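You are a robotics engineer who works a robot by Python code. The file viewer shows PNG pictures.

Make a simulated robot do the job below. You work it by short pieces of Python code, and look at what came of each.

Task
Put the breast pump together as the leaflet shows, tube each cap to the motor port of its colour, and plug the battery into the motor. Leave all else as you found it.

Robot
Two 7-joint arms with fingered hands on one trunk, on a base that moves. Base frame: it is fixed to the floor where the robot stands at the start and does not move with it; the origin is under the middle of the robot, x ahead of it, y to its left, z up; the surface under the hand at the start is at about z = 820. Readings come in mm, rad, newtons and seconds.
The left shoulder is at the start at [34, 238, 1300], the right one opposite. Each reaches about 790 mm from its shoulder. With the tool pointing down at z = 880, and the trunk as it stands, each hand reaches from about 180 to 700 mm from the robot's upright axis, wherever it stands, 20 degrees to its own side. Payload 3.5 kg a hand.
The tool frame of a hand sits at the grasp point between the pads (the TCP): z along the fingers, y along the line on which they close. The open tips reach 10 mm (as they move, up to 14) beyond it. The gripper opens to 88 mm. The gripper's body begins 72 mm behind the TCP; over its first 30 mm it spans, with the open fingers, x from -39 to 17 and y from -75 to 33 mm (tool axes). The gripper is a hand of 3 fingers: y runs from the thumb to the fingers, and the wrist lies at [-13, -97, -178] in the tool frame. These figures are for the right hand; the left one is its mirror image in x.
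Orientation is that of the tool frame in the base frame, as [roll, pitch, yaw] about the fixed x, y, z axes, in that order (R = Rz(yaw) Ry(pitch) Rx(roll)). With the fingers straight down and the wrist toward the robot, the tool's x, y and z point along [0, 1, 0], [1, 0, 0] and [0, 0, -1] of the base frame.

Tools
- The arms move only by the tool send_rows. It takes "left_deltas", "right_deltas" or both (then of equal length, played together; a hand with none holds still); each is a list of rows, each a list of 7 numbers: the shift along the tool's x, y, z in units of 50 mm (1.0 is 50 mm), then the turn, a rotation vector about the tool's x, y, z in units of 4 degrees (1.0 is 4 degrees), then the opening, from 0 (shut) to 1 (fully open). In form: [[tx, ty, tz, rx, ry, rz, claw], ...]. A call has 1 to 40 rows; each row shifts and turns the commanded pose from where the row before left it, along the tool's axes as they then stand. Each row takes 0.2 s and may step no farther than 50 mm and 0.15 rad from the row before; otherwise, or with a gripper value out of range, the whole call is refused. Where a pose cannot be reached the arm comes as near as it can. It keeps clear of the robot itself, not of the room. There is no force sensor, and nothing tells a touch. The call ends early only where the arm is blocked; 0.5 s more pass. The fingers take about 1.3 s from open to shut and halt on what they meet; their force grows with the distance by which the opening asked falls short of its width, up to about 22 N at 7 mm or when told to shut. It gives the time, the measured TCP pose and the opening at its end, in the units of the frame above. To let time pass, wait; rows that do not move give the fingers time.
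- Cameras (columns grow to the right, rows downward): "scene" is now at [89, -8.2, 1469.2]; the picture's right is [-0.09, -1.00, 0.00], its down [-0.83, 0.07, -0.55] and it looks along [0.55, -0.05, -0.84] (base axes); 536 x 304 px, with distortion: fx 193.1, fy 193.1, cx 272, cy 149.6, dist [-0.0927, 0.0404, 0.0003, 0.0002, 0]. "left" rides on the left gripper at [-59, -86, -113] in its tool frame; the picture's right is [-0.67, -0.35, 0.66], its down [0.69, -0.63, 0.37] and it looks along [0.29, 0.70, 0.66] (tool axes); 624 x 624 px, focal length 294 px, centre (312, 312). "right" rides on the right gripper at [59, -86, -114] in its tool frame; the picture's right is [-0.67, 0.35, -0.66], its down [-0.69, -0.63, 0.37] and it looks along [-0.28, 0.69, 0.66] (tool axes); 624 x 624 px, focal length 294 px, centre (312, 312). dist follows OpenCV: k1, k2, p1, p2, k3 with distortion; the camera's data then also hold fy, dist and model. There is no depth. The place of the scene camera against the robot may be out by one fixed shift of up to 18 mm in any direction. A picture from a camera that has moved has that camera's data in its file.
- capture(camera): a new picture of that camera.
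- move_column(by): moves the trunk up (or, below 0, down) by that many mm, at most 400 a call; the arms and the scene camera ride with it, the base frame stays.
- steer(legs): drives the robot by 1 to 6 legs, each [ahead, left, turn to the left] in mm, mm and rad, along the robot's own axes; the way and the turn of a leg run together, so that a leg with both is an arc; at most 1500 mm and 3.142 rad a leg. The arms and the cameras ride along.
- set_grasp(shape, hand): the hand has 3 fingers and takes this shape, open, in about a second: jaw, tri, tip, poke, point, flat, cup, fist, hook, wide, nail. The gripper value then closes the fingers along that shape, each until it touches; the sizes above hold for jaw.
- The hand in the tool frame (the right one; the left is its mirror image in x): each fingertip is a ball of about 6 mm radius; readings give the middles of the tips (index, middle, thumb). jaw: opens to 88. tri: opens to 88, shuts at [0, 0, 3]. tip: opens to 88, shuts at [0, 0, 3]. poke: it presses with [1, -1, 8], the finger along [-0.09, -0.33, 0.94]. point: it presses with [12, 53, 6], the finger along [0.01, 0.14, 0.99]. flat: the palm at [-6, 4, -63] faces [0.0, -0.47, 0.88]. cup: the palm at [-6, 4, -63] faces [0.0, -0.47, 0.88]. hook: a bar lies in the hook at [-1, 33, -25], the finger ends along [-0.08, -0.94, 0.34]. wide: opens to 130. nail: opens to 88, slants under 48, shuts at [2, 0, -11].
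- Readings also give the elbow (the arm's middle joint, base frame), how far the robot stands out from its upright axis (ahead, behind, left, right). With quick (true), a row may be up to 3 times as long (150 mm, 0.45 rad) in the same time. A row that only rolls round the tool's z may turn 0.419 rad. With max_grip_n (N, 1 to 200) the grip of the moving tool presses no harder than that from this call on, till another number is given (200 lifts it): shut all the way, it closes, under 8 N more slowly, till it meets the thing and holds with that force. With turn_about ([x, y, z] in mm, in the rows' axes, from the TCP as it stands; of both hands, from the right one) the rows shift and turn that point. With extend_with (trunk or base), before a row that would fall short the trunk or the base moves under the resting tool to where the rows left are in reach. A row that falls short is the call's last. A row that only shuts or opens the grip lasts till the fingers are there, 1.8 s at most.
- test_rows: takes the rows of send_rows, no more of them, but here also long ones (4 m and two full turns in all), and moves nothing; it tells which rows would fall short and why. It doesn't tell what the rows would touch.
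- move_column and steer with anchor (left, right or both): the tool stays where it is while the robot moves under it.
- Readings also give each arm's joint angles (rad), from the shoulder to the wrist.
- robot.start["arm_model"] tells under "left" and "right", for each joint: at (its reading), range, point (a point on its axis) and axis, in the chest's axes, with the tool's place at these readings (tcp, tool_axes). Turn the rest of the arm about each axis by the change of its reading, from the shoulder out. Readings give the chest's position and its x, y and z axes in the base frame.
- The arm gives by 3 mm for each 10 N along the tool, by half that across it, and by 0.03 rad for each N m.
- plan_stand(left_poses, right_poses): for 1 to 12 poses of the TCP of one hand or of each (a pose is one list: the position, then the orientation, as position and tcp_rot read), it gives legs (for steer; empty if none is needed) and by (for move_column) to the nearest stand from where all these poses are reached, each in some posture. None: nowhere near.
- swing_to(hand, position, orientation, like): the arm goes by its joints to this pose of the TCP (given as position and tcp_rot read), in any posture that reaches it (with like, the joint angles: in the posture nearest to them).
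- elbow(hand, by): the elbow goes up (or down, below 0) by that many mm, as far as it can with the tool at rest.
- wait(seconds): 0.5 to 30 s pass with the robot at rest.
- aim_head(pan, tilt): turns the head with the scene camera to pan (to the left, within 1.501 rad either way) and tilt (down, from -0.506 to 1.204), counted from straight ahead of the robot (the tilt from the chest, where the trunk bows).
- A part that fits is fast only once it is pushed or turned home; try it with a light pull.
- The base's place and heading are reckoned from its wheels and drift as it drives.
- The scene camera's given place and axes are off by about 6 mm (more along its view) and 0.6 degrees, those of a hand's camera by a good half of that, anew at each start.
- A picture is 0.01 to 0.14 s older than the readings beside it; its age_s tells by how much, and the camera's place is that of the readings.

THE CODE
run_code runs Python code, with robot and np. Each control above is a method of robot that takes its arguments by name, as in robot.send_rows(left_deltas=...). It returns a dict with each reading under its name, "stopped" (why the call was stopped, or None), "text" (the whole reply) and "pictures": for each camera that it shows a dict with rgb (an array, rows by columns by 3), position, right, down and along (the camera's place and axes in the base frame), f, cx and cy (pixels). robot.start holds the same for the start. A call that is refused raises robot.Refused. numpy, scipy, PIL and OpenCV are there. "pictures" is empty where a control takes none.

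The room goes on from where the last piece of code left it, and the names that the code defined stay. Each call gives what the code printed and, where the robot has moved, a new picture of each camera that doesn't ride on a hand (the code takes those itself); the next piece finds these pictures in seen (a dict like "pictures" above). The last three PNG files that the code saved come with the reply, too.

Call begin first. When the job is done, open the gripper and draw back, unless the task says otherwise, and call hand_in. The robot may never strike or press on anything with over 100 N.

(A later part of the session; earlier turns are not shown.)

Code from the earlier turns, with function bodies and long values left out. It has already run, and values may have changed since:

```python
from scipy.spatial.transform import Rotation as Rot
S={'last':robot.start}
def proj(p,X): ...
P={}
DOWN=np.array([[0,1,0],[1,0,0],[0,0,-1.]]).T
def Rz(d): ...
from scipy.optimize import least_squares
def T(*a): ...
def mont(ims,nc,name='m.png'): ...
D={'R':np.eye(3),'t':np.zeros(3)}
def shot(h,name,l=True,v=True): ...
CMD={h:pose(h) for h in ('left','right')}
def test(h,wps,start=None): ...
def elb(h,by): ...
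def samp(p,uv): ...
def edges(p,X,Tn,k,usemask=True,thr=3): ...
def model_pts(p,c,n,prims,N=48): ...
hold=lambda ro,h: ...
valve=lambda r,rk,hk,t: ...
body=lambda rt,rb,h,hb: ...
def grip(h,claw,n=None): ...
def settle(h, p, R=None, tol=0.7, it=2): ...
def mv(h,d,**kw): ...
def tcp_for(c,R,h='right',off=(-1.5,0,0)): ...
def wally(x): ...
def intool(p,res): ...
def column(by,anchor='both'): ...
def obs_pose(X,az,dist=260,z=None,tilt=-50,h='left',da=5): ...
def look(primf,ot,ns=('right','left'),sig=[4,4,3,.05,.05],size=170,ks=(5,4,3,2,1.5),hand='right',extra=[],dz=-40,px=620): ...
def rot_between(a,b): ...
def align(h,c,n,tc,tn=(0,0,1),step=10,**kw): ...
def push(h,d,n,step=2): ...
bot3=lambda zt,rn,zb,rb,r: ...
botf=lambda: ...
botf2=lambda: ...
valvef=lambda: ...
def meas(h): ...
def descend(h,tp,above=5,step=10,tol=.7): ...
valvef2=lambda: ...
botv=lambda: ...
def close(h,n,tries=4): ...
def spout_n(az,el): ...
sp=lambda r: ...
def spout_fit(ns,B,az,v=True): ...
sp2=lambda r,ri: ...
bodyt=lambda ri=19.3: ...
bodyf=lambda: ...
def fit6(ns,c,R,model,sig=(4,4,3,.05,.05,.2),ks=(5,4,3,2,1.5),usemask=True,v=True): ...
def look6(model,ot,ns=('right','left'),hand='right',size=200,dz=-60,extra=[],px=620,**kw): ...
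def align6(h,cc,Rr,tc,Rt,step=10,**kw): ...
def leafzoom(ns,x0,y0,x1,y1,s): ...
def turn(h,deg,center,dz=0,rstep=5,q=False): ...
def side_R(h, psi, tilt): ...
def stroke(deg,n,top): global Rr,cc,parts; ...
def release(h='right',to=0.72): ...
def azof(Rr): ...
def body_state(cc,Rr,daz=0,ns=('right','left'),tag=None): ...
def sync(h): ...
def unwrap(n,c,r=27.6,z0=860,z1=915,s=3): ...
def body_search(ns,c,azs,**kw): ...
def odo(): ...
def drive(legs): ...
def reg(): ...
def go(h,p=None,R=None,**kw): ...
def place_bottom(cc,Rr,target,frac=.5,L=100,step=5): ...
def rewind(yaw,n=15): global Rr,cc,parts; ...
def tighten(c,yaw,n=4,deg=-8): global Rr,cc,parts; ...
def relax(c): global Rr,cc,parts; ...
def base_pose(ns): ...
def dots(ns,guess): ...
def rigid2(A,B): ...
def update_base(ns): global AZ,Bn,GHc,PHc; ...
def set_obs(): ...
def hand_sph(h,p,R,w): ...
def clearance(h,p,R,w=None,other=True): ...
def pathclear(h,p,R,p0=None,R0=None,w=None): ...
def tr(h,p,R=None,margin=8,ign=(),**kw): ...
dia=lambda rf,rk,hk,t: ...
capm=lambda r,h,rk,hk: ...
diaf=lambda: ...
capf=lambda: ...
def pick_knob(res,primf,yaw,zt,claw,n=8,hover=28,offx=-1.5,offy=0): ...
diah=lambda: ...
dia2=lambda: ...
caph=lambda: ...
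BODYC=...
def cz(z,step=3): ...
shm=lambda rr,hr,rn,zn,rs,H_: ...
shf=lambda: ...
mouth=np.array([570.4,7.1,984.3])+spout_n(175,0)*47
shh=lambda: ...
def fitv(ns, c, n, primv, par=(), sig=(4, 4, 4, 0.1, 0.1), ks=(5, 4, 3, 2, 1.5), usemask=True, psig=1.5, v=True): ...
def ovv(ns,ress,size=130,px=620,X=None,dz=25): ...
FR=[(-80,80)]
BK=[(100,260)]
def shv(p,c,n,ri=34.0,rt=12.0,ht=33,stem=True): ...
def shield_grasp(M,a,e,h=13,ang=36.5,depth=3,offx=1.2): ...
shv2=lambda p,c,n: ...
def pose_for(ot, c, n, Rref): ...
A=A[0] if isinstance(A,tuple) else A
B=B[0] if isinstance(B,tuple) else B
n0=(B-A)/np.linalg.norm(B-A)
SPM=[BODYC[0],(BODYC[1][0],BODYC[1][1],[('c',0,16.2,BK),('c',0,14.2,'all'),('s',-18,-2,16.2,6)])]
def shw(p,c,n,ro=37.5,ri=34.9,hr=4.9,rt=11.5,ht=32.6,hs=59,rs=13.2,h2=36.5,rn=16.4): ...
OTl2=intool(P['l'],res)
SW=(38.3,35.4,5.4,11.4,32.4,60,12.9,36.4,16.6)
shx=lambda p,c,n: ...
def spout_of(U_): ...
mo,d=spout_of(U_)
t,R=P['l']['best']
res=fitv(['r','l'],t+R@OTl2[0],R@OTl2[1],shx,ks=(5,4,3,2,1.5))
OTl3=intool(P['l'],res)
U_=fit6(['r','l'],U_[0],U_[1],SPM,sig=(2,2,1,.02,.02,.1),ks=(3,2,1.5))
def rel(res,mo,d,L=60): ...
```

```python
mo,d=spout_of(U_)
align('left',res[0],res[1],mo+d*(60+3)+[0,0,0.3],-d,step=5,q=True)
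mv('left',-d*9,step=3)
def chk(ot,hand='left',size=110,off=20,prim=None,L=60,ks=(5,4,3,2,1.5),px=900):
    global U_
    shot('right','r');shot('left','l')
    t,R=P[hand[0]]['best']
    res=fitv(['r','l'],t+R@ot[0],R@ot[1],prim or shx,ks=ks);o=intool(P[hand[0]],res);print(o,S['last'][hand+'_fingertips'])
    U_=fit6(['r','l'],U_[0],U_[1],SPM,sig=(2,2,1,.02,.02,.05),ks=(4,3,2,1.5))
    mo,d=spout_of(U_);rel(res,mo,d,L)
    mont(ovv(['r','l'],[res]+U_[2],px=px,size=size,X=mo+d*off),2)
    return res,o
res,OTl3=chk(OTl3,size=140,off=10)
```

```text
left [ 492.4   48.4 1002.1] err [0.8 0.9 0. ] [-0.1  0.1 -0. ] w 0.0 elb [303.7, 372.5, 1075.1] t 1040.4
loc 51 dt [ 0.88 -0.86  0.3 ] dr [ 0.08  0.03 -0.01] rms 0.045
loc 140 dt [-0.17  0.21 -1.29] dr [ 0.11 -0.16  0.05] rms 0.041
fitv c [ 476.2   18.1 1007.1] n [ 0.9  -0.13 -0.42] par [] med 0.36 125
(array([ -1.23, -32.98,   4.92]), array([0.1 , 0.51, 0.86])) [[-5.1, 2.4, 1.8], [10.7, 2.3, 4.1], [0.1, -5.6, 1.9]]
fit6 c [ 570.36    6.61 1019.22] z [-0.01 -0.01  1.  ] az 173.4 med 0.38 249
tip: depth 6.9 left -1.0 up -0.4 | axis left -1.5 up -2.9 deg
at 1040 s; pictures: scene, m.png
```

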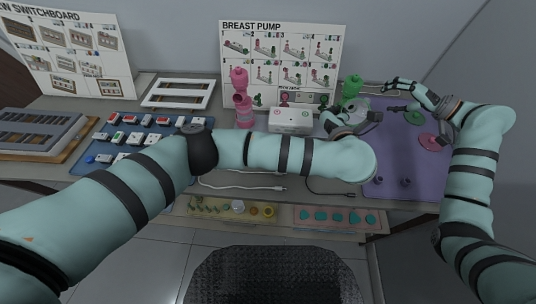

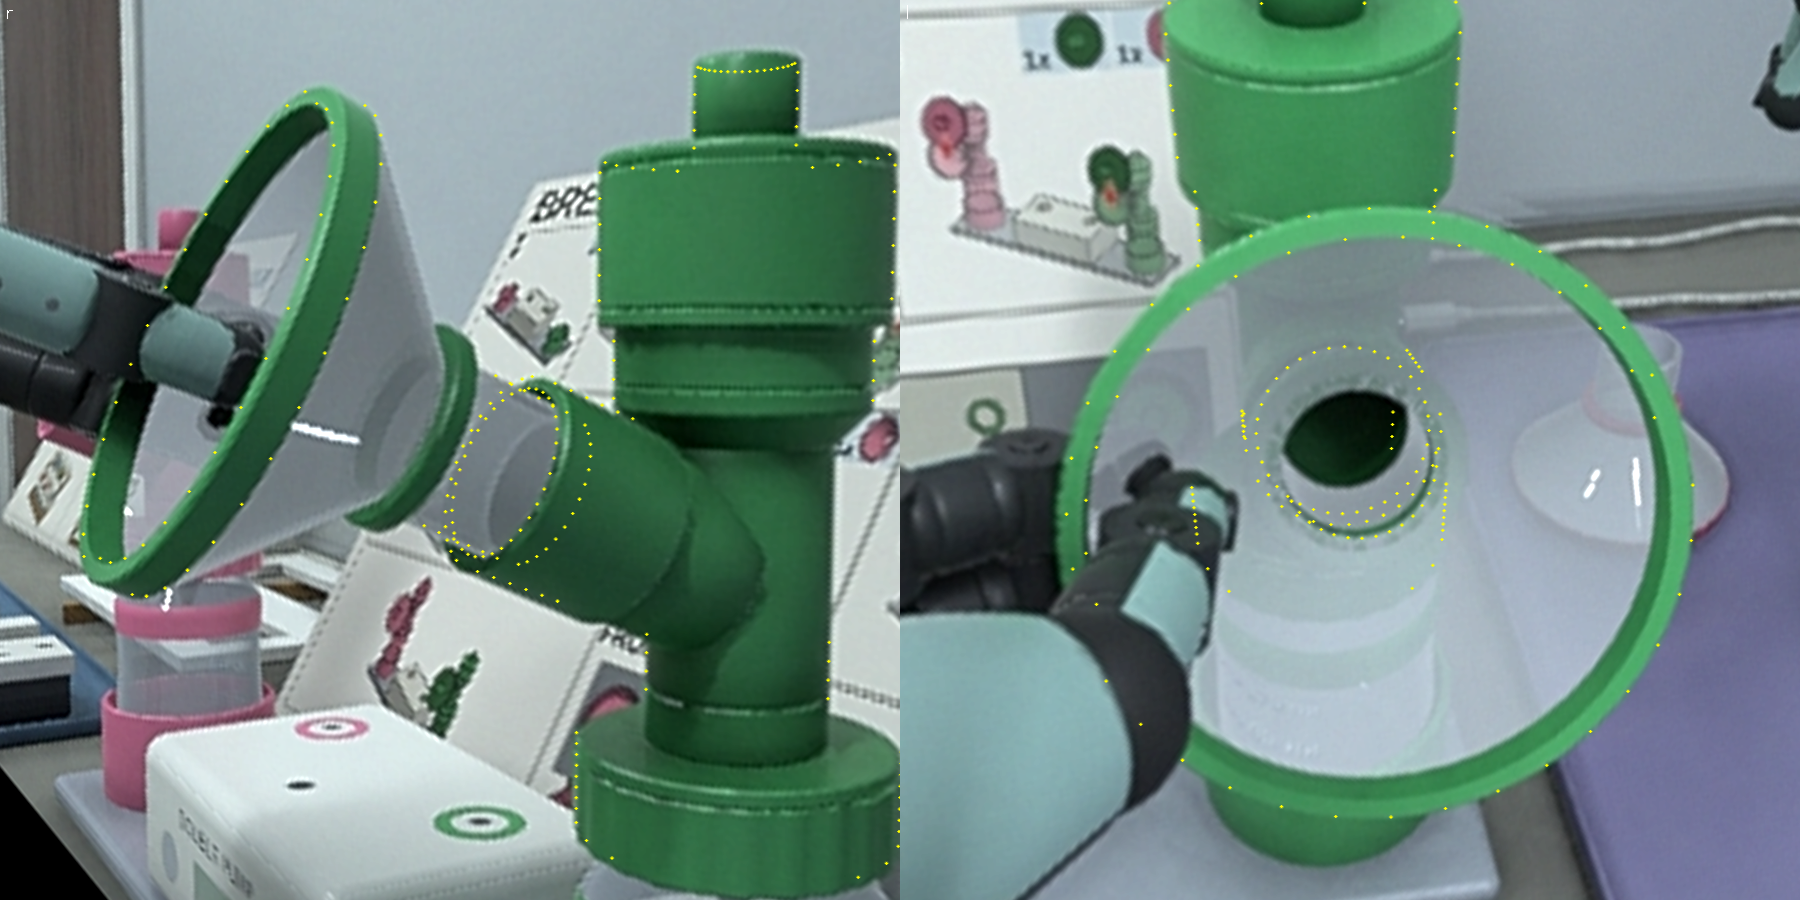

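```python
mo,d=spout_of(U_)
align('left',res[0],res[1],mo+d*(60-9),-d,step=5,q=True)
mv('left',-d*11,step=3)
res,OTl3=chk(OTl3,size=140,off=10)
```

```text
left [502.8  46.4 995.6] err [ 0.8  0.2 -0. ] [-0.3  0.2  0.1] w 0.0 elb [313.4, 361.1, 1096.8] t 1042.6
loc 49 dt [ 0.91 -0.77  0.15] dr [ 0.08  0.06 -0.01] rms 0.04
loc 136 dt [ 0.66 -1.13 -1.71] dr [ 0.1  -0.03  0.07] rms 0.038
fitv c [ 486.8   16.4 1000.9] n [ 0.9  -0.11 -0.41] par [] med 0.35 119
(array([ -2.42, -32.96,   5.31]), array([0.14, 0.5 , 0.86])) [[-5.1, 2.4, 1.8], [10.7, 1.6, 2.7], [0.1, -5.6, 1.9]]
fit6 c [ 570.39    6.76 1019.1 ] z [-0.01 -0.01  1.  ] az 172.9 med 0.3 209
tip: depth 18.9 left -0.9 up -1.2 | axis left 0.0 up -2.6 deg
at 1043 s; pictures: scene, m.png
```

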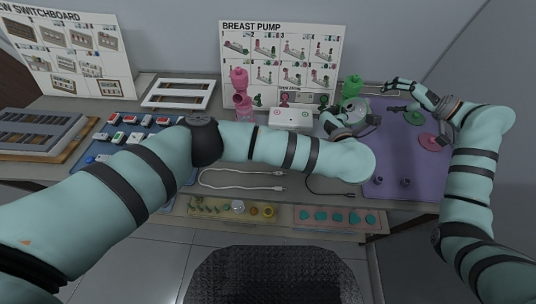

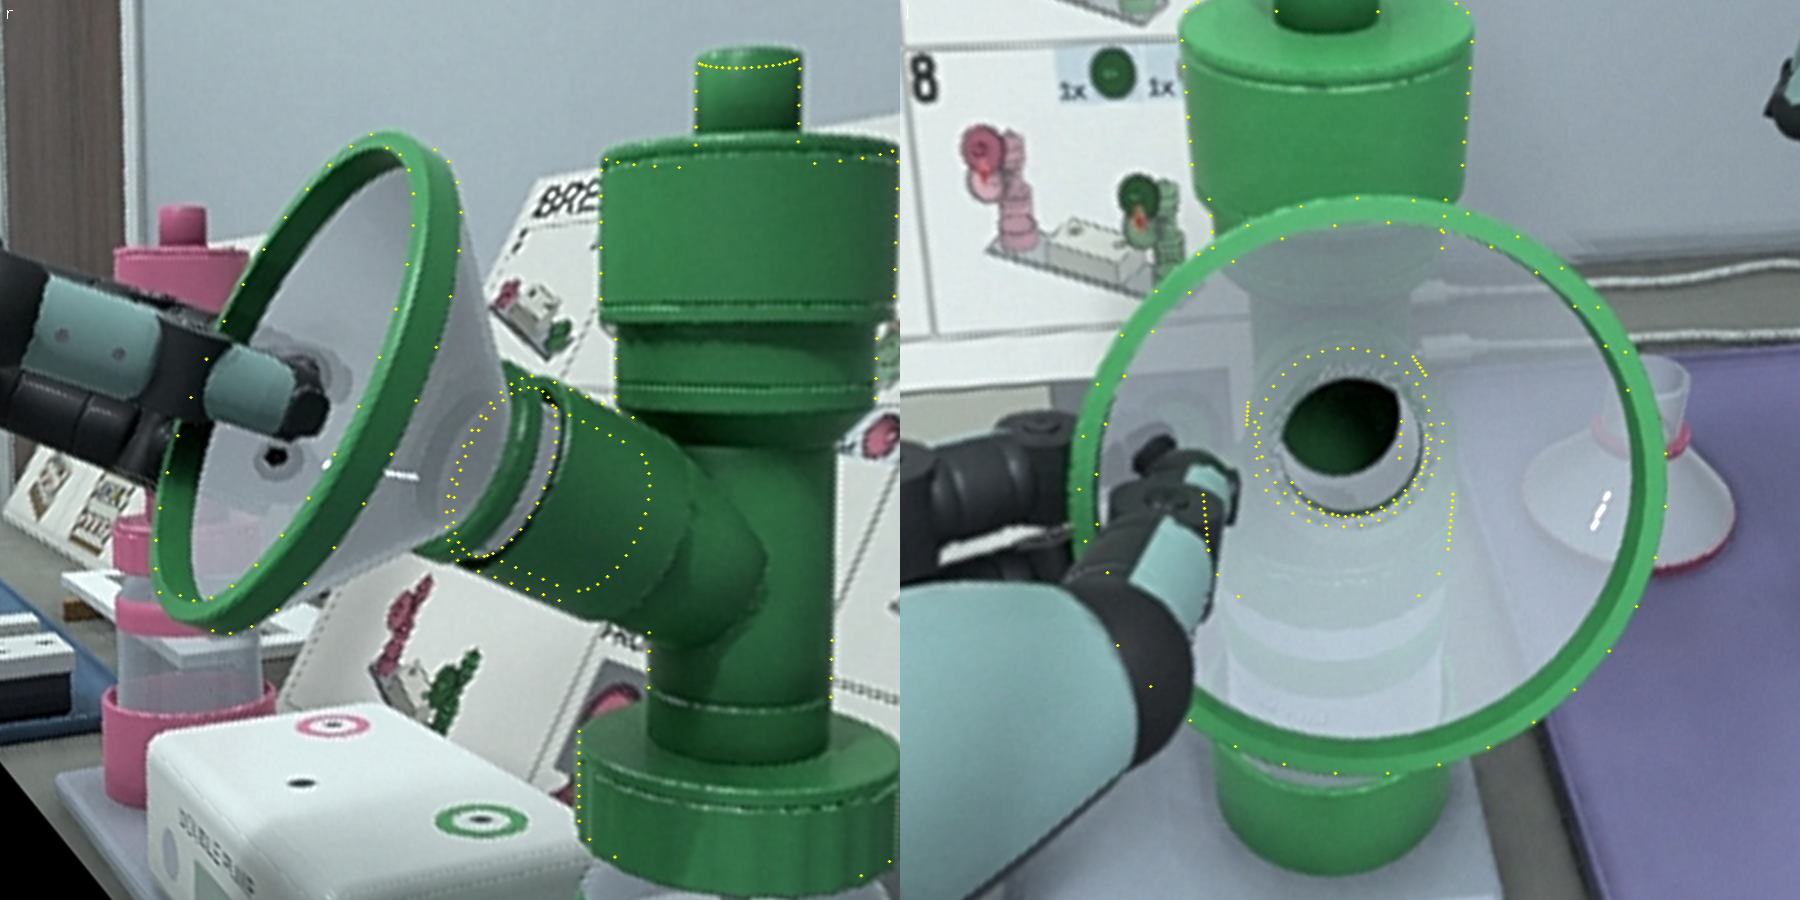

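```python
d25=spout_n(173,25)
mv('left',-d25*5.5,step=2)
res,OTl3=chk(OTl3,size=140,off=10)
```

```text
left [506.4  47.1 993.4] err [-0.6  1.6  0.1] [-0.3  0.2  0. ] w 0.0 elb [311.8, 360.6, 1094.6] t 1043.7
loc 50 dt [ 0.91 -0.8   0.36] dr [ 0.07  0.04 -0.01] rms 0.045
loc 136 dt [ 0.39 -0.23 -1.16] dr [ 0.07 -0.05  0.02] rms 0.038
fitv c [490.6  16.2 999.6] n [ 0.9  -0.12 -0.41] par [] med 0.27 116
(array([ -2.4 , -33.5 ,   4.48]), array([0.13, 0.49, 0.86])) [[-6.7, 1.8, 2.6], [10.7, 1.6, 2.7], [0.1, -5.6, 1.9]]
fit6 c [ 569.77    7.02 1019.47] z [0.01 0.01 1.  ] az 172.6 med 0.33 199
tip: depth 24.9 left -0.8 up -1.2 | axis left 0.2 up -1.1 deg
at 1044 s; pictures: scene, m.png
```

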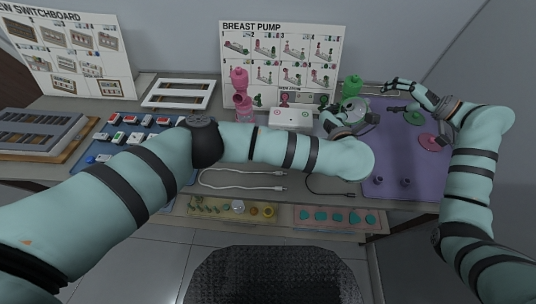

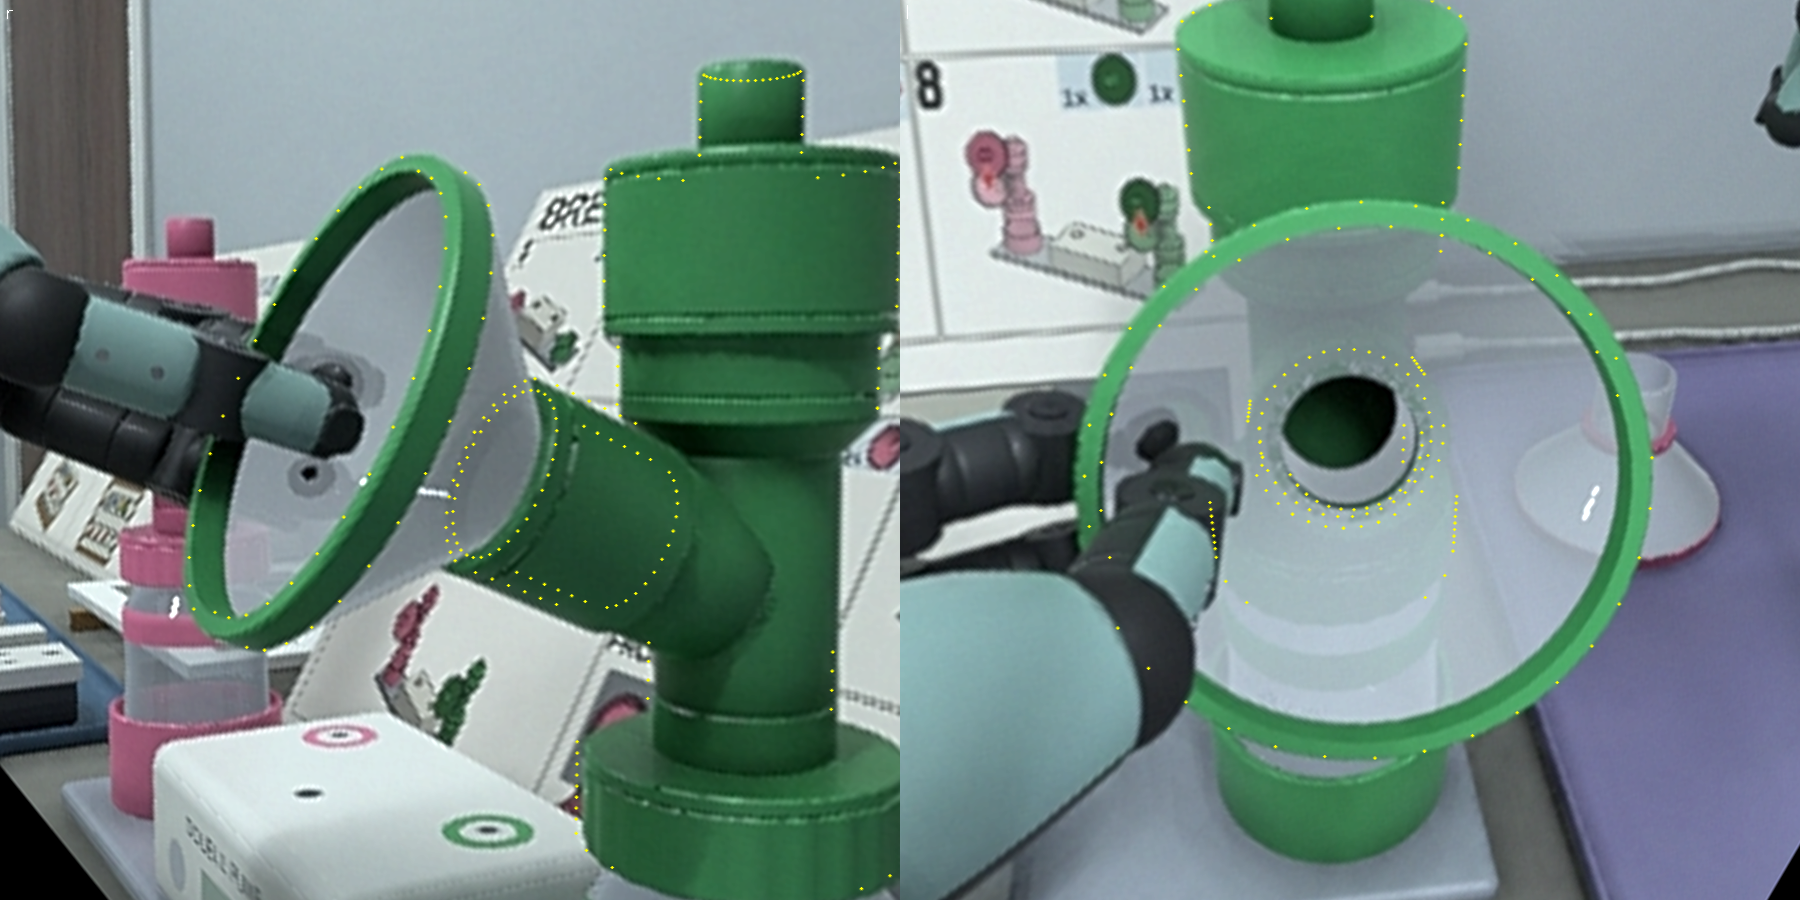

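```python
grip('left',0.3)
mv('left',-CMD['left'][1][:,2]*25,step=8,q=True)
mv('left',d25*30+[0,10,0],step=15)
shot('right','r');shot('left','l')
res=fitv(['r','l'],res[0],res[1],lambda p,c,n:[x for x in shx(p,c,n) if x[0]=='c' and x[1]<34],ks=(5,4,3,2,1.5))
SPM2=[BODYC[0],(BODYC[1][0],spout_n(0,25),[('s',-18,-2,16.2,6)])]
U_=fit6(['r','l'],U_[0],U_[1],SPM2,sig=(2,2,1,.02,.02,.01),ks=(4,3,2,1.5))
mo,d=spout_of(U_);rel(res,mo,d)
mont(ovv(['r','l'],[res]+U_[2],px=900,size=160,X=mo+d*5),2)
```

```text
grip left 28.2 [[-5.3, 18.9, 3.1], [10.5, 19.8, 3.8], [-0.3, -19.7, 2.0]] None
left [ 460.3   73.3 1012.9] err [-0.6 -0.5  0.8] [-0.3  0.3 -0. ] w 28.2 elb [329.9, 384.3, 1118.5] t 1047.8
loc 45 dt [ 0.83 -0.8   0.35] dr [ 0.08  0.04 -0.01] rms 0.044
loc 138 dt [-0.84  0.11 -1.87] dr [ 0.17 -0.01 -0.05] rms 0.043
fitv c [ 491.7   17.  1000.5] n [ 0.9  -0.14 -0.42] par [] med 0.42 101
fit6 c [ 571.85    6.91 1019.42] z [ 0. -0.  1.] az 172.8 med 0.29 162
tip: depth 23.0 left -1.8 up -0.1 | axis left -1.6 up 0.5 deg
at 1048 s; pictures: scene, m.png
```

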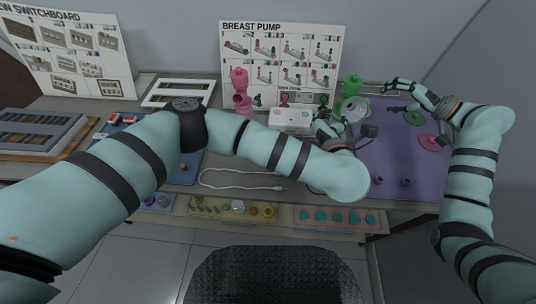

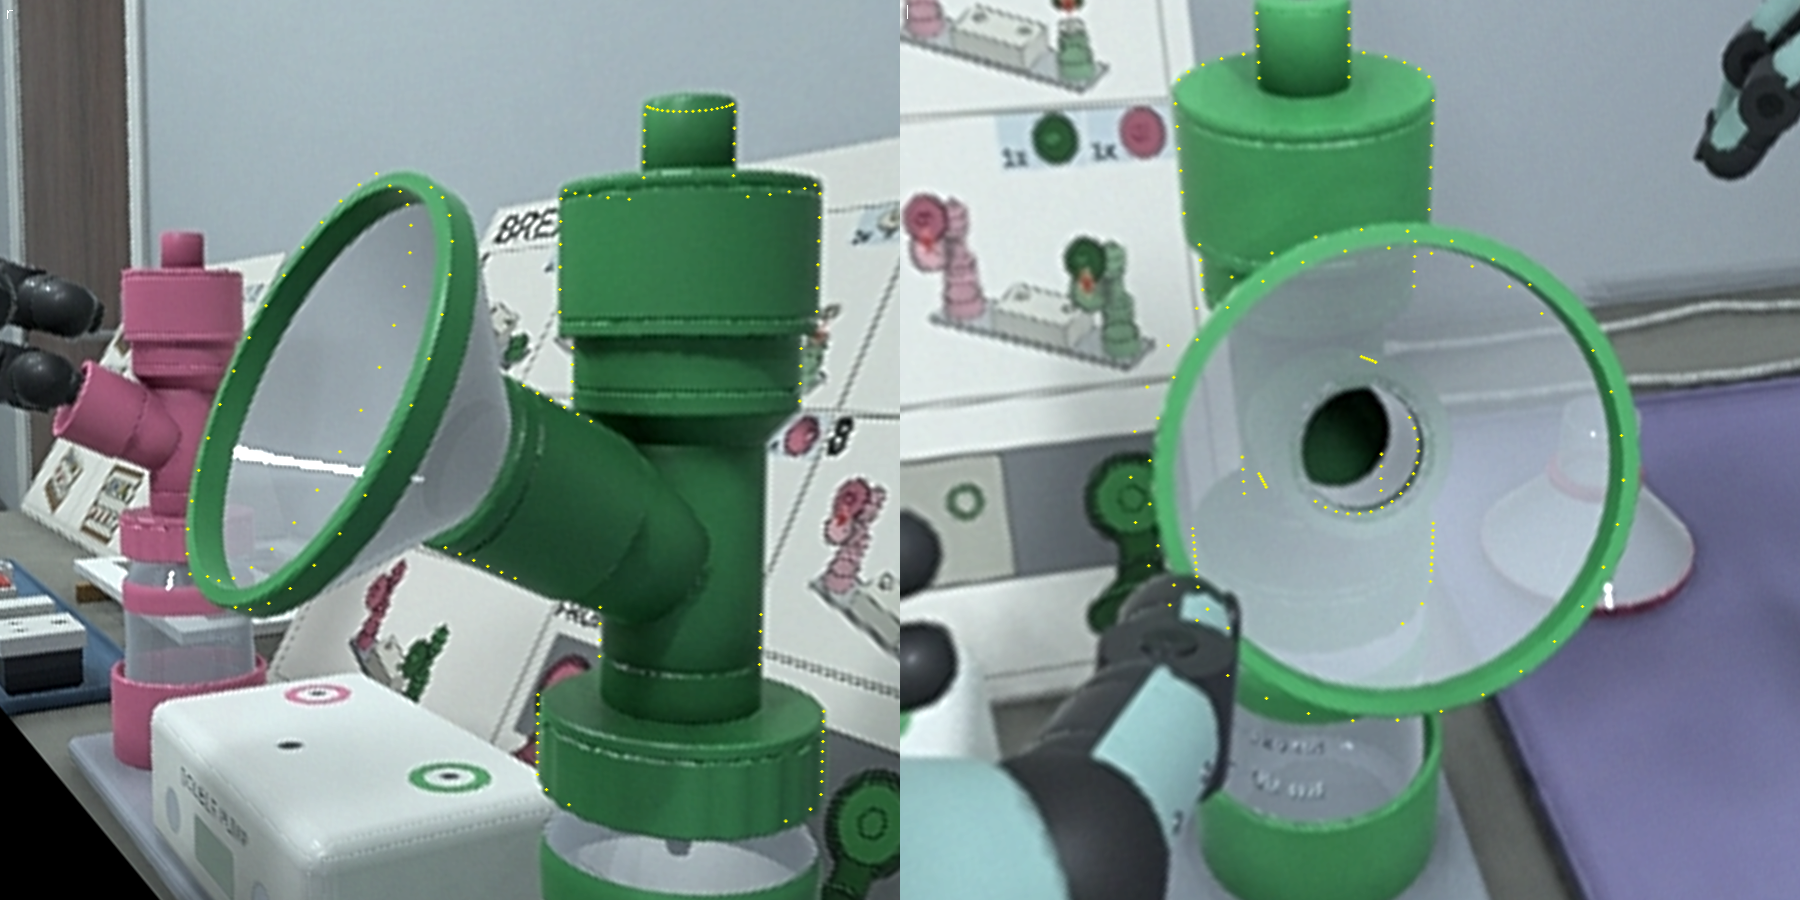

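```python
def fit6v(ns,c,R,model,sig=(3,3,1,.02,.02,.1),ks=(5,4,3,2,1.5),usemask=True,v=True):
    c=np.array(c,float);sg=np.array(sig,float);x=np.zeros(6)
    def un(x):
        Rr=Rot.from_rotvec(x[3:]).as_matrix()@R;cc=c+x[:3]
        return cc,Rr,[(cc+Rr@np.array(o,float),Rr@np.array(n,float),pr) for o,n,pr in model]
    def pts(m,parts,ref):
        a=[model_pts(P[m],cc,nn,pr(P[m],r0[0],r0[1]) if callable(pr) else pr) for (cc,nn,pr),r0 in zip(parts,ref)];return np.vstack([i[0] for i in a]),np.vstack([i[1] for i in a])
    for k in ks:
        ref=un(x)[2];E=[edges(P[m],*pts(m,ref,ref),k,usemask) for m in ns]
        def f(x):
            parts=un(x)[2]
            return np.r_[np.concatenate([(((proj(P[m],pts(m,parts,ref)[0])-uv)*nr).sum(1)*np.minimum(1,np.sqrt(gm/15)))[ok]/0.5 for m,(uv,nr,ok,gm) in zip(ns,E)]),x/sg]
        s=least_squares(f,x,x_scale=sg,loss='cauchy',f_scale=max(1,k/2));x=s.x
    cc,Rr,parts=un(x);cost=float(np.mean(np.minimum(np.abs(s.fun[:-6])*.5,1)))
    if v: print('fit6 c',np.round(cc,1),'z',np.round(Rr[:,2],3),'az',round(np.degrees(np.arctan2(Rr[1,0],Rr[0,0]))%360,1),'med',round(float(np.median(np.abs(s.fun[:-6]))*.5),2),len(s.fun))
    return cc,Rr,[(a,b,(lambda p,a=a,b=b,pr=pr:pr(p,a,b)) if callable(pr) else pr) for a,b,pr in parts],cost
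shrim=lambda p,c,n:[x for x in shx(p,c,n) if x[0]=='c' and x[1]<10]
D25=spout_n(0,25)
unitb=lambda p,c,n:[('s',-98,-84,28,6),('c',-100,28,[(-80,-45),(45,80)]),('s',-24,-14,21.9,4),('s',-76,-66,15.7,4),('s',-7,15,24.5,6),('s',19,31,8.5,5),('c',33,8.4,'back' if (p['position']-c)@n>33 else 'front')]
UM=[((0,0,0),(0,0,1),unitb),(np.array([47,0,-34.3]),D25,[('s',-18,-2,16.2,6)]),(np.array([47,0,-34.3])+D25*36.4,-D25,shrim)]
def unit_fit(ns,c,az,daz=(-4,-2,0,2,4),model=None,**kw):
    o=[fit6v(ns,c,Rz(az+a),model or UM,v=False,**kw) for a in daz];u=min(o,key=lambda u:u[3])
    print('unit c',np.round(u[0],1),'z',np.round(u[1][:,2],3),'az',round(azU(u),1),'costs',np.round([i[3] for i in o],2),'shield',np.round(u[2][-1][0],1));return u
azU=lambda u:np.degrees(np.arctan2(u[1][1,0],u[1][0,0]))%360
UG=unit_fit(['r','l'],U_[0],175)
mont(ovv(['r','l'],UG[2],px=800,size=160,X=mo+d*5),2)
S['shieldg']=True;set_obs()
Ms,a_=UG[2][2][0],UG[2][2][1]
def press_R(a,roll,h='right'):
    az=np.degrees(np.arctan2(a[1],a[0]));tl=-np.degrees(np.arcsin(a[2]))
    return side_R(h,az,tl)@Rz(roll)
for roll in (0,-45,-90):
    Rp_=press_R(a_,roll);print('roll',roll,np.round(Rp_[:,1],2));test('right',[(np.array([450,-90,1020.]),CMD['right'][1]),(Ms-a_*40,Rp_),(Ms+a_*35,Rp_)])
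for yaw in (-10,-25,-45):
    print('yaw',yaw);test('left',[(np.array([500,80,1110.]),Rz(yaw)@DOWN),(UG[0]+[0,0,70],Rz(yaw)@DOWN),(UG[0]+[0,0,5],Rz(yaw)@DOWN)])
```

```text
unit c [ 571.9    6.9 1019.3] z [0.01 0.   1.  ] az 171.4 costs [0.34 0.35 0.38 0.38 0.4 ] shield [ 492.7   18.9 1000.8]
roll 0 [-0.15 -0.99  0.  ]
7 rows: right hand would fall short: row 5, 6, 7 (row 5: the arm would meet the other arm; short by 24.0 mm and 0.454 rad; the last pose is in reach with the trunk moved by 100.0 mm; with extend_with the robot looks for a place from which the rows are in reach)
roll -45 [ 0.19 -0.74  0.64]
6 rows: right hand would fall short: row 4, 5, 6 (row 4: the arm would meet the other arm; short by 8.0 mm and 0.122 rad; the last pose is in reach with the trunk moved by 50.0 mm; with extend_with the robot looks for a place from which the rows are in reach)
roll -90 [ 0.42 -0.06  0.9 ]
5 rows: right hand would fall short: row 4 (row 4: the arm would meet the other arm; short by 4.0 mm and 0.035 rad; another posture of the arm reaches the last pose; with extend_with the robot looks for a place from which the rows are in reach)
yaw -10
6 rows: left hand would fall short: row 5, 6 (row 5: the arm would meet the robot's body; short by 35.0 mm and 0.0 rad; no clear posture reaches the last pose from here; it does with the base 100.0 mm ahead and 0.0 to the left; it does with the tool turned by [-0.087, -0.524, 0.0] rad about the base axes; with extend_with the robot looks for a place from which the rows are in reach)
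yaw -25
6 rows: left hand would fall short: row 4, 5, 6 (row 4: joint 5, 7 at its end (1 is at the shoulder); short by 10.0 mm and 0.157 rad; the last pose is in reach with the trunk moved by -50.0 mm; with extend_with the robot looks for a place from which the rows are in reach)
yaw -45
7 rows: left hand would fall short: row 4, 5, 6, 7 (row 4: joint 5, 7 at its end (1 is at the shoulder); short by 5.0 mm and 0.087 rad; the last pose is in reach with the trunk moved by -50.0 mm; with extend_with the robot looks for a place from which the rows are in reach)
at 1048 s; pictures: scene, m.png
```

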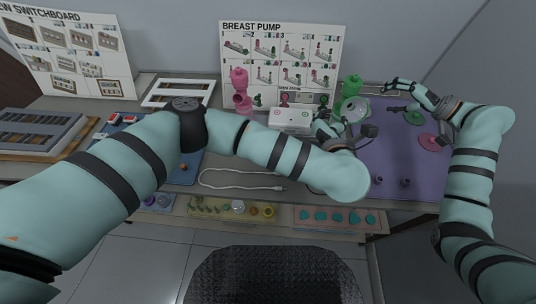

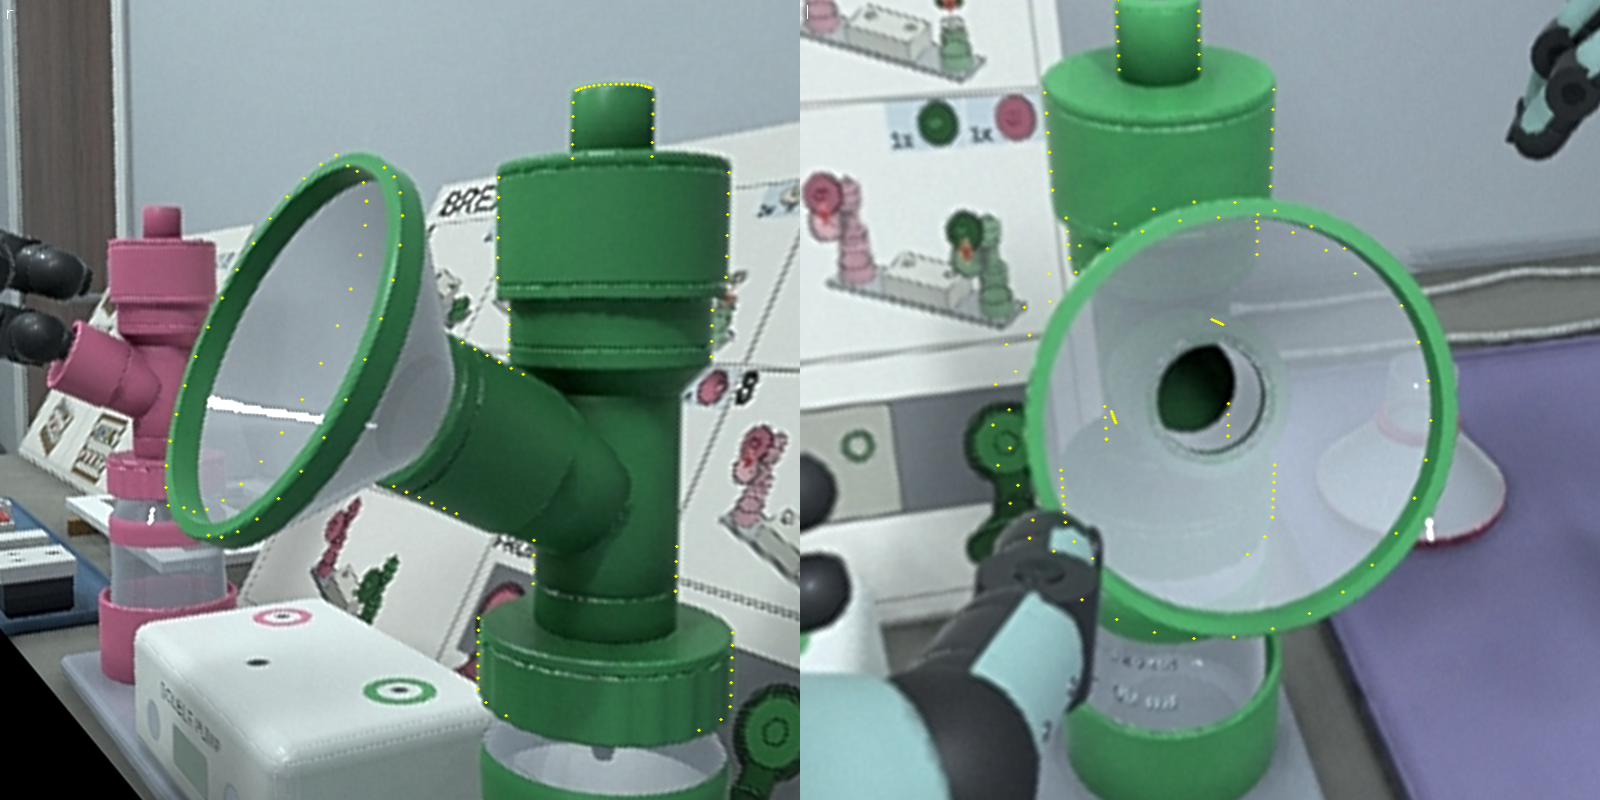

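```python
def score(ns,parts,usemask=True):
    tot=0;n=0
    for m in ns:
        for cc,nn,pr in parts:
            X,Tn=model_pts(P[m],cc,nn,pr(P[m]) if callable(pr) else pr);uv,nr,ok,gm=edges(P[m],X,Tn,1.5,usemask)
            e=np.abs(((proj(P[m],X)-uv)*nr).sum(1));tot+=(ok*np.minimum(1,gm/25)*np.exp(-e**2/1.0)).sum();n+=len(X)
    return tot/n
def unit_fit(ns,c,az,daz=(-4,-2,0,2,4),model=None,**kw):
    o=[fit6v(ns,c,Rz(az+a),model or UM,v=False,**kw) for a in daz];sc=[score(ns,u[2]) for u in o];u=o[int(np.argmax(sc))]
    print('unit c',np.round(u[0],1),'z',np.round(u[1][:,2],3),'az',round(azU(u),1),'scores',np.round(sc,2),'shield',np.round(u[2][-1][0],1));return u
UG=unit_fit(['r','l'],U_[0],177,daz=(-4,-2,0,2,4,6))
mont(ovv(['r','l'],UG[2],px=800,size=160,X=mo+d*5),2)
```

```text
unit c [ 571.7    6.8 1019.2] z [-0.  0.  1.] az 175.3 scores [0.54 0.55 0.54 0.47 0.43 0.43] shield [ 492.    13.3 1000. ]
at 1048 s; pictures: m.png
```

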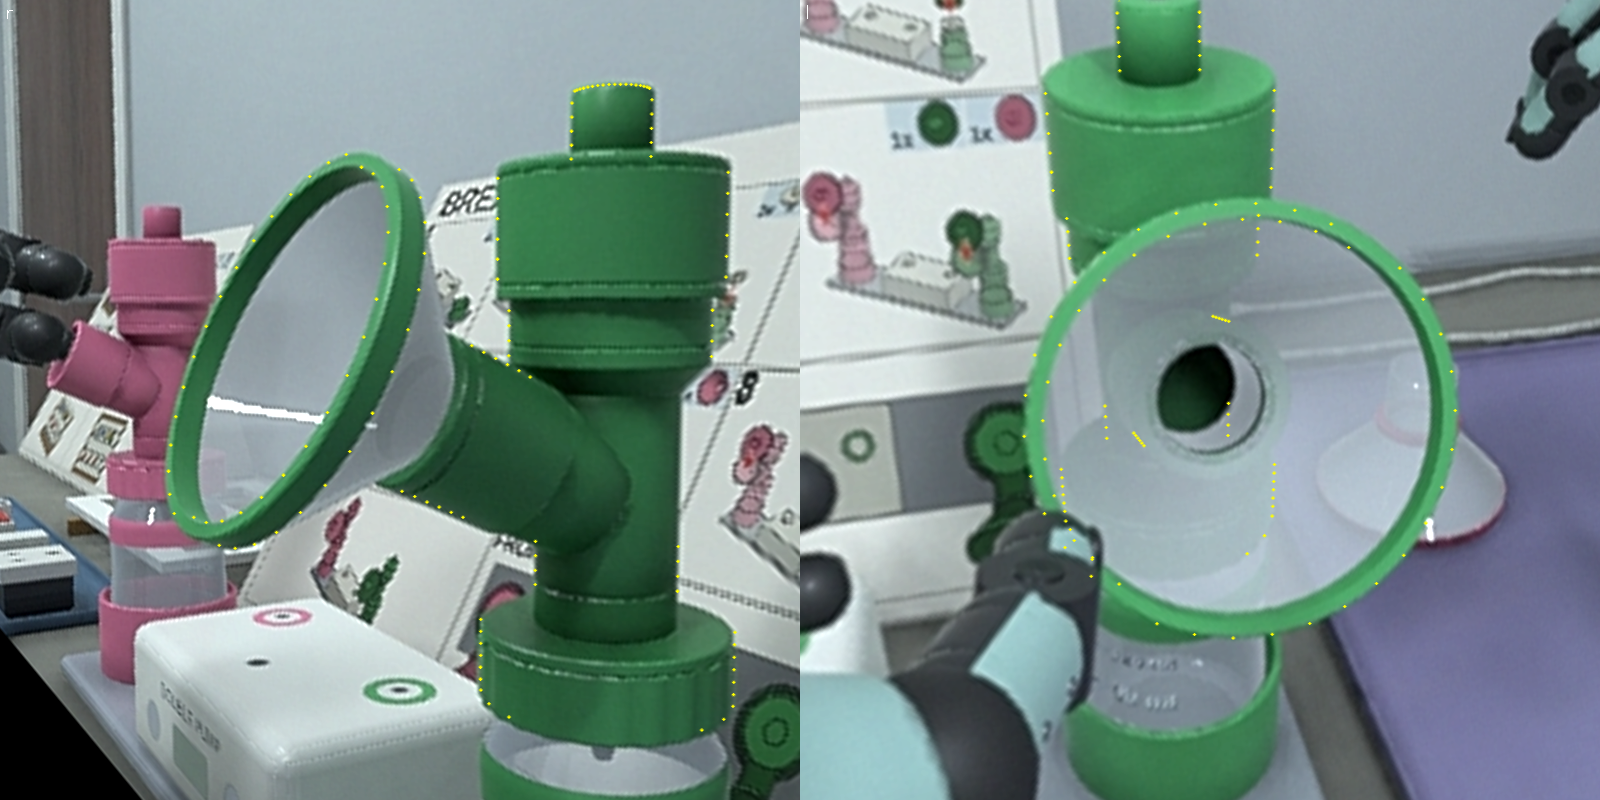

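```python
Ms,a_=UG[2][2][0],UG[2][2][1]
RLh=side_R('left',-80,45)
tr('left',[450,130,1070],CMD['left'][1],q=True,claw=0.85)
tr('left',[520,120,1085],RLh)
C=UG[0]+[0,0,6]
for psi,tl in ((-95,35),(-95,50),(-95,65),(-80,35),(-80,50),(-80,65),(-110,50)):
    Rq=side_R('left',psi,tl);pq=C-Rq[:,2]*3
    print(psi,tl,end=' ');test('left',[(pq-Rq[:,2]*60,Rq),(pq,Rq)])
for roll in (0,-45,-90):
    Rp_=press_R(a_,roll);print('roll',roll,np.round(Rp_[:,1],2));test('right',[(np.array([450,-90,1020.]),CMD['right'][1]),(Ms-a_*40,Rp_),(Ms+a_*35,Rp_)])
```

```text
left [ 519.4  121.5 1084.9] err [-0.6  1.5 -0.1] [-0.  -0.1 -0. ] w 72.9 elb [284.6, 427.0, 1019.6] t 1050.9
-95 35 2 rows: left hand would fall short: row 1, 2 (row 1: the arm would meet the robot's body; short by 48.0 mm and 0.175 rad; another posture of the arm reaches the last pose; with extend_with the robot looks for a place from which the rows are in reach)
-95 50 2 rows: left hand would fall short: row 1, 2 (row 1: the arm would meet the robot's body; short by 22.0 mm and 0.07 rad; another posture of the arm reaches the last pose; with extend_with the robot looks for a place from which the rows are in reach)
-95 65 2 rows: left hand would fall short: row 2 (row 2: the arm would meet the robot's body; short by 34.0 mm and 0.0 rad; another posture of the arm reaches the last pose; with extend_with the robot looks for a place from which the rows are in reach)
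-80 35 2 rows: left hand would fall short: row 2 (row 2: the arm would meet the robot's body; short by 55.0 mm and 0.0 rad; another posture of the arm reaches the last pose; with extend_with the robot looks for a place from which the rows are in reach)
-80 50 2 rows: every row is in reach
-80 65 2 rows: every row is in reach
-110 50 3 rows: left hand would fall short: row 1, 2, 3 (row 1: the arm would meet the robot's body; short by 6.0 mm and 0.035 rad; another posture of the arm reaches the last pose; with extend_with the robot looks for a place from which the rows are in reach)
roll 0 [-0.08 -1.    0.  ]
7 rows: every row is in reach
roll -45 [ 0.24 -0.73  0.64]
5 rows: every row is in reach
roll -90 [ 0.42 -0.03  0.91]
4 rows: every row is in reach
at 1051 s; pictures: scene
```

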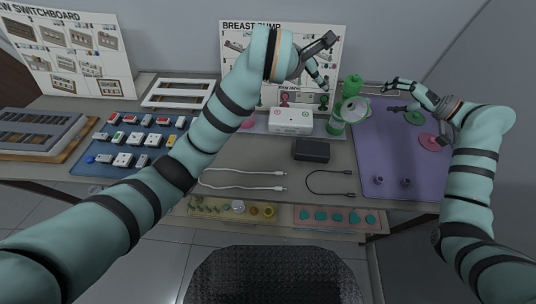

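```python
elb('left',130)
for psi,tl in ((-95,35),(-95,50),(-95,65),(-80,50),(-110,50),(-110,65)):
    Rq=side_R('left',psi,tl);pq=C-Rq[:,2]*3
    print(psi,tl,end=' ');test('left',[(pq-Rq[:,2]*60,Rq),(pq,Rq),(pq+[8,0,-8],Rq)])
print(S['last']['left_joint angles'])
```

```text
elbow [282.3, 430.3, 1016.8] None
-95 35 3 rows: left hand would fall short: row 1, 2, 3 (row 1: the arm would meet the robot's body; short by 48.0 mm and 0.175 rad; another posture of the arm reaches the last pose; with extend_with the robot looks for a place from which the rows are in reach)
-95 50 3 rows: left hand would fall short: row 1, 2, 3 (row 1: the arm would meet the robot's body; short by 22.0 mm and 0.07 rad; another posture of the arm reaches the last pose; with extend_with the robot looks for a place from which the rows are in reach)
-95 65 3 rows: left hand would fall short: row 2, 3 (row 2: the arm would meet the robot's body; short by 34.0 mm and 0.0 rad; another posture of the arm reaches the last pose; with extend_with the robot looks for a place from which the rows are in reach)
-80 50 3 rows: every row is in reach
-110 50 4 rows: left hand would fall short: row 1, 2, 3, 4 (row 1: the arm would meet the robot's body; short by 6.0 mm and 0.035 rad; another posture of the arm reaches the last pose; with extend_with the robot looks for a place from which the rows are in reach)
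-110 65 4 rows: left hand would fall short: row 2, 3, 4 (row 2: the arm would meet the robot's body; short by 31.0 mm and 0.175 rad; another posture of the arm reaches the last pose; with extend_with the robot looks for a place from which the rows are in reach)
[0.951, 0.054, -0.494, 1.785, 2.854, 1.766, -2.279]
at 1051 s; pictures: scene
```

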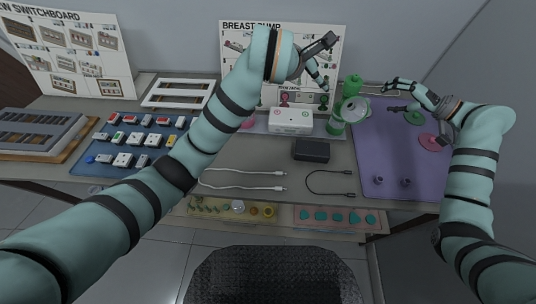

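```python
AM=robot.start['arm_model']
def chest():
    r=S['last'];return np.array(r['chest position'],float),np.array(r['chest axes'],float).T
def fk(h,q,ch=None):
    m=AM[h];cp,cR=ch or chest();R=np.eye(3);t=np.zeros(3);pts=[]
    for i in range(7):
        p=np.array(m['point'][i]);pts.append(R@p+t)
        Ri=Rot.from_rotvec(np.array(m['axis'][i])/np.linalg.norm(m['axis'][i])*(q[i]-m['at'][i])).as_matrix()
        t=t+R@(p-Ri@p);R=R@Ri
    tc=R@np.array(m['tcp'])+t;Rt=R@np.array(m['tool_axes']).T
    return cp+cR@tc,cR@Rt,np.array([cp+cR@p for p in pts])
for h in ('left','right'):
    p,R,pts=fk(h,S['last'][h+'_joint angles']);print(p-S['last'][h+'_position'],np.round(Rot.from_matrix(R.T@Rot.from_euler('xyz',S['last'][h+'_tcp_rot']).as_matrix()).as_rotvec(),3),np.round(pts))
def w2o(p,R): return D['R'].T@(np.array(p,float)-D['t']),D['R'].T@R
def ik(h,p,R,q0,w=0.02,ch=None):
    p,R=w2o(p,R);lo,hi=np.array(AM[h]['range']).T;q0=np.clip(np.array(q0,float),lo+.05,hi-.05)
    def f(q):
        a,b,_=fk(h,q,ch);return np.r_[(a-p)/10,Rot.from_matrix(R.T@b).as_rotvec()*20,(q-q0)*w]
    s=least_squares(f,q0,bounds=(lo+.03,hi-.03));return s.x,np.linalg.norm(s.fun[:6])
QL=[1.178, 0.799, -1.234, 1.866, -0.234, -0.482, 1.787]
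Rq=side_R('left',-95,55)
for pt in ([400,330,1150],C):
    q,e=ik('left',pt,Rq,QL);print(np.round(q,2),e,np.round(fk('left',q)[2][3]))
```

```text
[-2.86 -0.29  3.27] [ 0.  0. -0.] [[  34.  400. 1198.]
 [  50.  465. 1205.]
 [ 116.  459. 1144.]
 [ 285.  428. 1018.]
 [ 337.  363. 1067.]
 [ 396.  239. 1204.]
 [ 435.  214. 1173.]]
[-1.51  0.79  2.74] [ 0. -0.  0.] [[  37.   54. 1198.]
 [  45.  -13. 1199.]
 [  75.  -50. 1122.]
 [ 169. -145.  956.]
 [ 255. -187.  968.]
 [ 420. -251. 1047.]
 [ 455. -208. 1044.]]
[ 1.63  1.5  -1.25  2.4   1.57 -0.92  1.88] 8.399522316931702e-05 [ 195.  715. 1301.]
[ 1.45  0.04 -0.98  0.98  1.06 -1.06  1.63] 9.571231883756442e-05 [ 335.  374. 1141.]
at 1051 s; pictures: none, as the robot has not moved
```

```python
Rf=side_R('left',-60,45);pf=np.array([430,330,1180.])
test('left',[(np.array([460,200,1150.]),RLh),(pf,Rf)])
tr('left',[460,200,1150.],RLh,q=True);tr('left',pf,Rf)
q0=np.array(S['last']['left_joint angles']);q1,e=ik('left',pf,Rf,QL);print(q0,np.round(q1,2),e)
for s in np.linspace(0,1,9):
    p,R,pts=fk('left',q0+(q1-q0)*s);c=clearance('left',p,R);print(np.round(p),np.round(pts[3]),min(c,key=c.get),round(min(c.values())))
```

```text
2 rows: every row is in reach
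left [ 429.6  331.2 1180.5] err [-0.4  1.2  0.5] [-0.  -0.3  0.1] w 72.9 elb [297.2, 595.0, 1090.6] t 1053.8
[ 1.01  0.65 -0.3   2.47  2.68  2.69 -2.37] [ 1.58  1.28 -1.05  2.48  1.47 -1.66  2.96] 0.0005425694649792173
[ 425.  334. 1182.] [ 297.  597. 1089.] p 173
[ 467.  347. 1306.] [ 302.  610. 1116.] p 271
[ 418.  328. 1423.] [ 303.  622. 1143.] p 355
[ 319.  279. 1468.] [ 301.  633. 1170.] p 356
[ 233.  224. 1427.] [ 296.  644. 1196.] p 354
[ 203.  190. 1334.] [ 288.  655. 1221.] p 353
[ 241.  192. 1233.] [ 277.  665. 1244.] g 318
[ 330.  241. 1170.] [ 263.  676. 1266.] p 237
[ 428.  333. 1180.] [ 247.  685. 1284.] p 169
at 1054 s; pictures: scene
```

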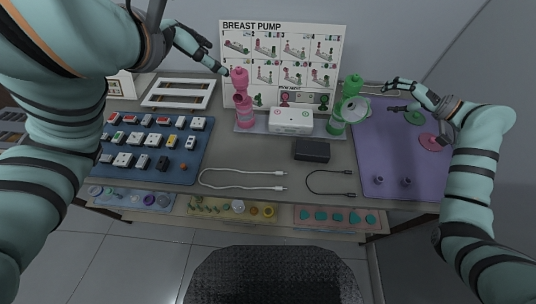

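```python
pf,Rf=obs_pose([572,8,1010],-55,dist=300,z=1060);pf=pf+[-60,40,70]
test('left',[(pf,Rf)])
tr('left',pf,Rf)
def preview(h,q0,q1):
    for s in np.linspace(0,1,9):
        p,R,pts=fk(h,q0+(q1-q0)*s);c=clearance(h,p,R);print(np.round(p),np.round(pts[3]),min(c,key=c.get),round(min(c.values())))
q0=np.array(S['last']['left_joint angles']);q1,e=ik('left',pf,Rf,QL);print(q0,np.round(q1,2),e)
preview('left',q0,q1)
```

```text
3 rows: left hand would fall short: row 2, 3 (row 2: joint 5, 7 at its end (1 is at the shoulder); short by 15.0 mm and 0.175 rad; another posture of the arm reaches the last pose; with extend_with the robot looks for a place from which the rows are in reach)
left [ 454.5  272.3 1148. ] err [-21.6  49.3  26.4] [-15.5  25.4  24.1] w 72.9 elb [217.5, 487.2, 954.0] t 1055.7
!!SHORT ['chest position: [-2.4, 227.7, 1199.5]', 'chest axes: [[0.9961, 0.0087, -0.088], [-0.0086, 1.0, 0.0012], [0.088, -0.0004, 0.9961]]', 'head pan, tilt: [0.0, 0.902]']
Traceback (most recent call last):
  File "code136", line 3, in <module>
    tr('left',pf,Rf)
    ~~^^^^^^^^^^^^^^
  File "code92", line 39, in tr
    return go(h,p,R,**kw)
  File "code79", line 6, in go
    print('!!SHORT',r['text'].split('\n')[-3:]);CMD[h]=pose(h);raise RuntimeError('short')
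                                                               ^^^^^^^^^^^^^^^^^^^^^^^^^^^
RuntimeError: short
at 1056 s; pictures: scene
```

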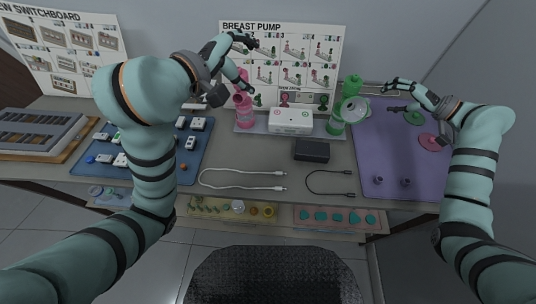

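```python
q0=np.array(S['last']['left_joint angles']);q1,e=ik('left',pf,Rf,QL);print(q0,np.round(q1,2),e)
preview('left',q0,q1)
# wrist map: tool z against forearm
m=AM['left']
for j6 in np.linspace(-2.8,2.8,15):
    q=q0.copy();q[5]=j6;p,R,pts=fk('left',q)
    q2=q.copy();q2[6]+=.01;ax7=Rot.from_matrix(fk('left',q2)[1]@R.T).as_rotvec()/.01
    q2=q.copy();q2[4]+=.01;ax5=Rot.from_matrix(fk('left',q2)[1]@R.T).as_rotvec()/.01
    print(round(j6,1),round(np.degrees(np.arccos(np.clip(ax5@ax7,-1,1)))),np.round(R.T@ax7,2))
```

```text
[ 0.62  0.15 -0.21  2.41  2.85  1.78 -3.01] [ 1.28  1.05 -1.24  2.2  -0.   -0.63  1.8 ] 2.134384614187263e-05
Traceback (most recent call last):
  File "code137", line 2, in <module>
    preview('left',q0,q1)
    ^^^^^^^
NameError: name 'preview' is not defined
at 1056 s; pictures: none, as the robot has not moved
```

```python
def preview(h,q0,q1):
    for s in np.linspace(0,1,9):
        p,R,pts=fk(h,q0+(q1-q0)*s);c=clearance(h,p,R);print(np.round(p),np.round(pts[3]),min(c,key=c.get),round(min(c.values())))
preview('left',q0,q1)
for j6 in np.linspace(-2.8,2.8,15):
    q=q0.copy();q[5]=j6;p,R,pts=fk('left',q)
    q2=q.copy();q2[6]+=.01;ax7=Rot.from_matrix(fk('left',q2)[1]@R.T).as_rotvec()/.01
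    q2=q.copy();q2[4]+=.01;ax5=Rot.from_matrix(fk('left',q2)[1]@R.T).as_rotvec()/.01
    print(round(j6,1),round(np.degrees(np.arccos(np.clip(ax5@ax7,-1,1)))),np.round(R.T@ax7,2))
```

```text
[ 451.  276. 1149.] [219. 487. 953.] p 151
[ 488.  301. 1232.] [241. 512. 974.] p 191
[ 463.  300. 1323.] [261. 536. 999.] p 272
[ 392.  261. 1373.] [ 277.  559. 1027.] p 270
[ 321.  200. 1352.] [ 288.  581. 1058.] p 259
[ 293.  152. 1275.] [ 295.  603. 1090.] p 245
[ 323.  140. 1184.] [ 296.  624. 1124.] p 229
[ 394.  169. 1124.] [ 292.  643. 1157.] g 179
[ 475.  226. 1122.] [ 282.  662. 1189.] p 140
-2.8 117 [-0.  -0.6 -0.8]
-2.4 108 [-0.  -0.6 -0.8]
-2.0 94 [-0.  -0.6 -0.8]
-1.6 77 [-0.  -0.6 -0.8]
-1.2 59 [-0.  -0.6 -0.8]
-0.8 39 [-0.  -0.6 -0.8]
-0.4 20 [-0.  -0.6 -0.8]
0.0 0 [-0.  -0.6 -0.8]
0.4 20 [-0.  -0.6 -0.8]
0.8 39 [-0.  -0.6 -0.8]
1.2 59 [-0.  -0.6 -0.8]
1.6 77 [-0.  -0.6 -0.8]
2.0 94 [-0.  -0.6 -0.8]
2.4 108 [-0.  -0.6 -0.8]
2.8 117 [-0.  -0.6 -0.8]
at 1056 s; pictures: none, as the robot has not moved
```

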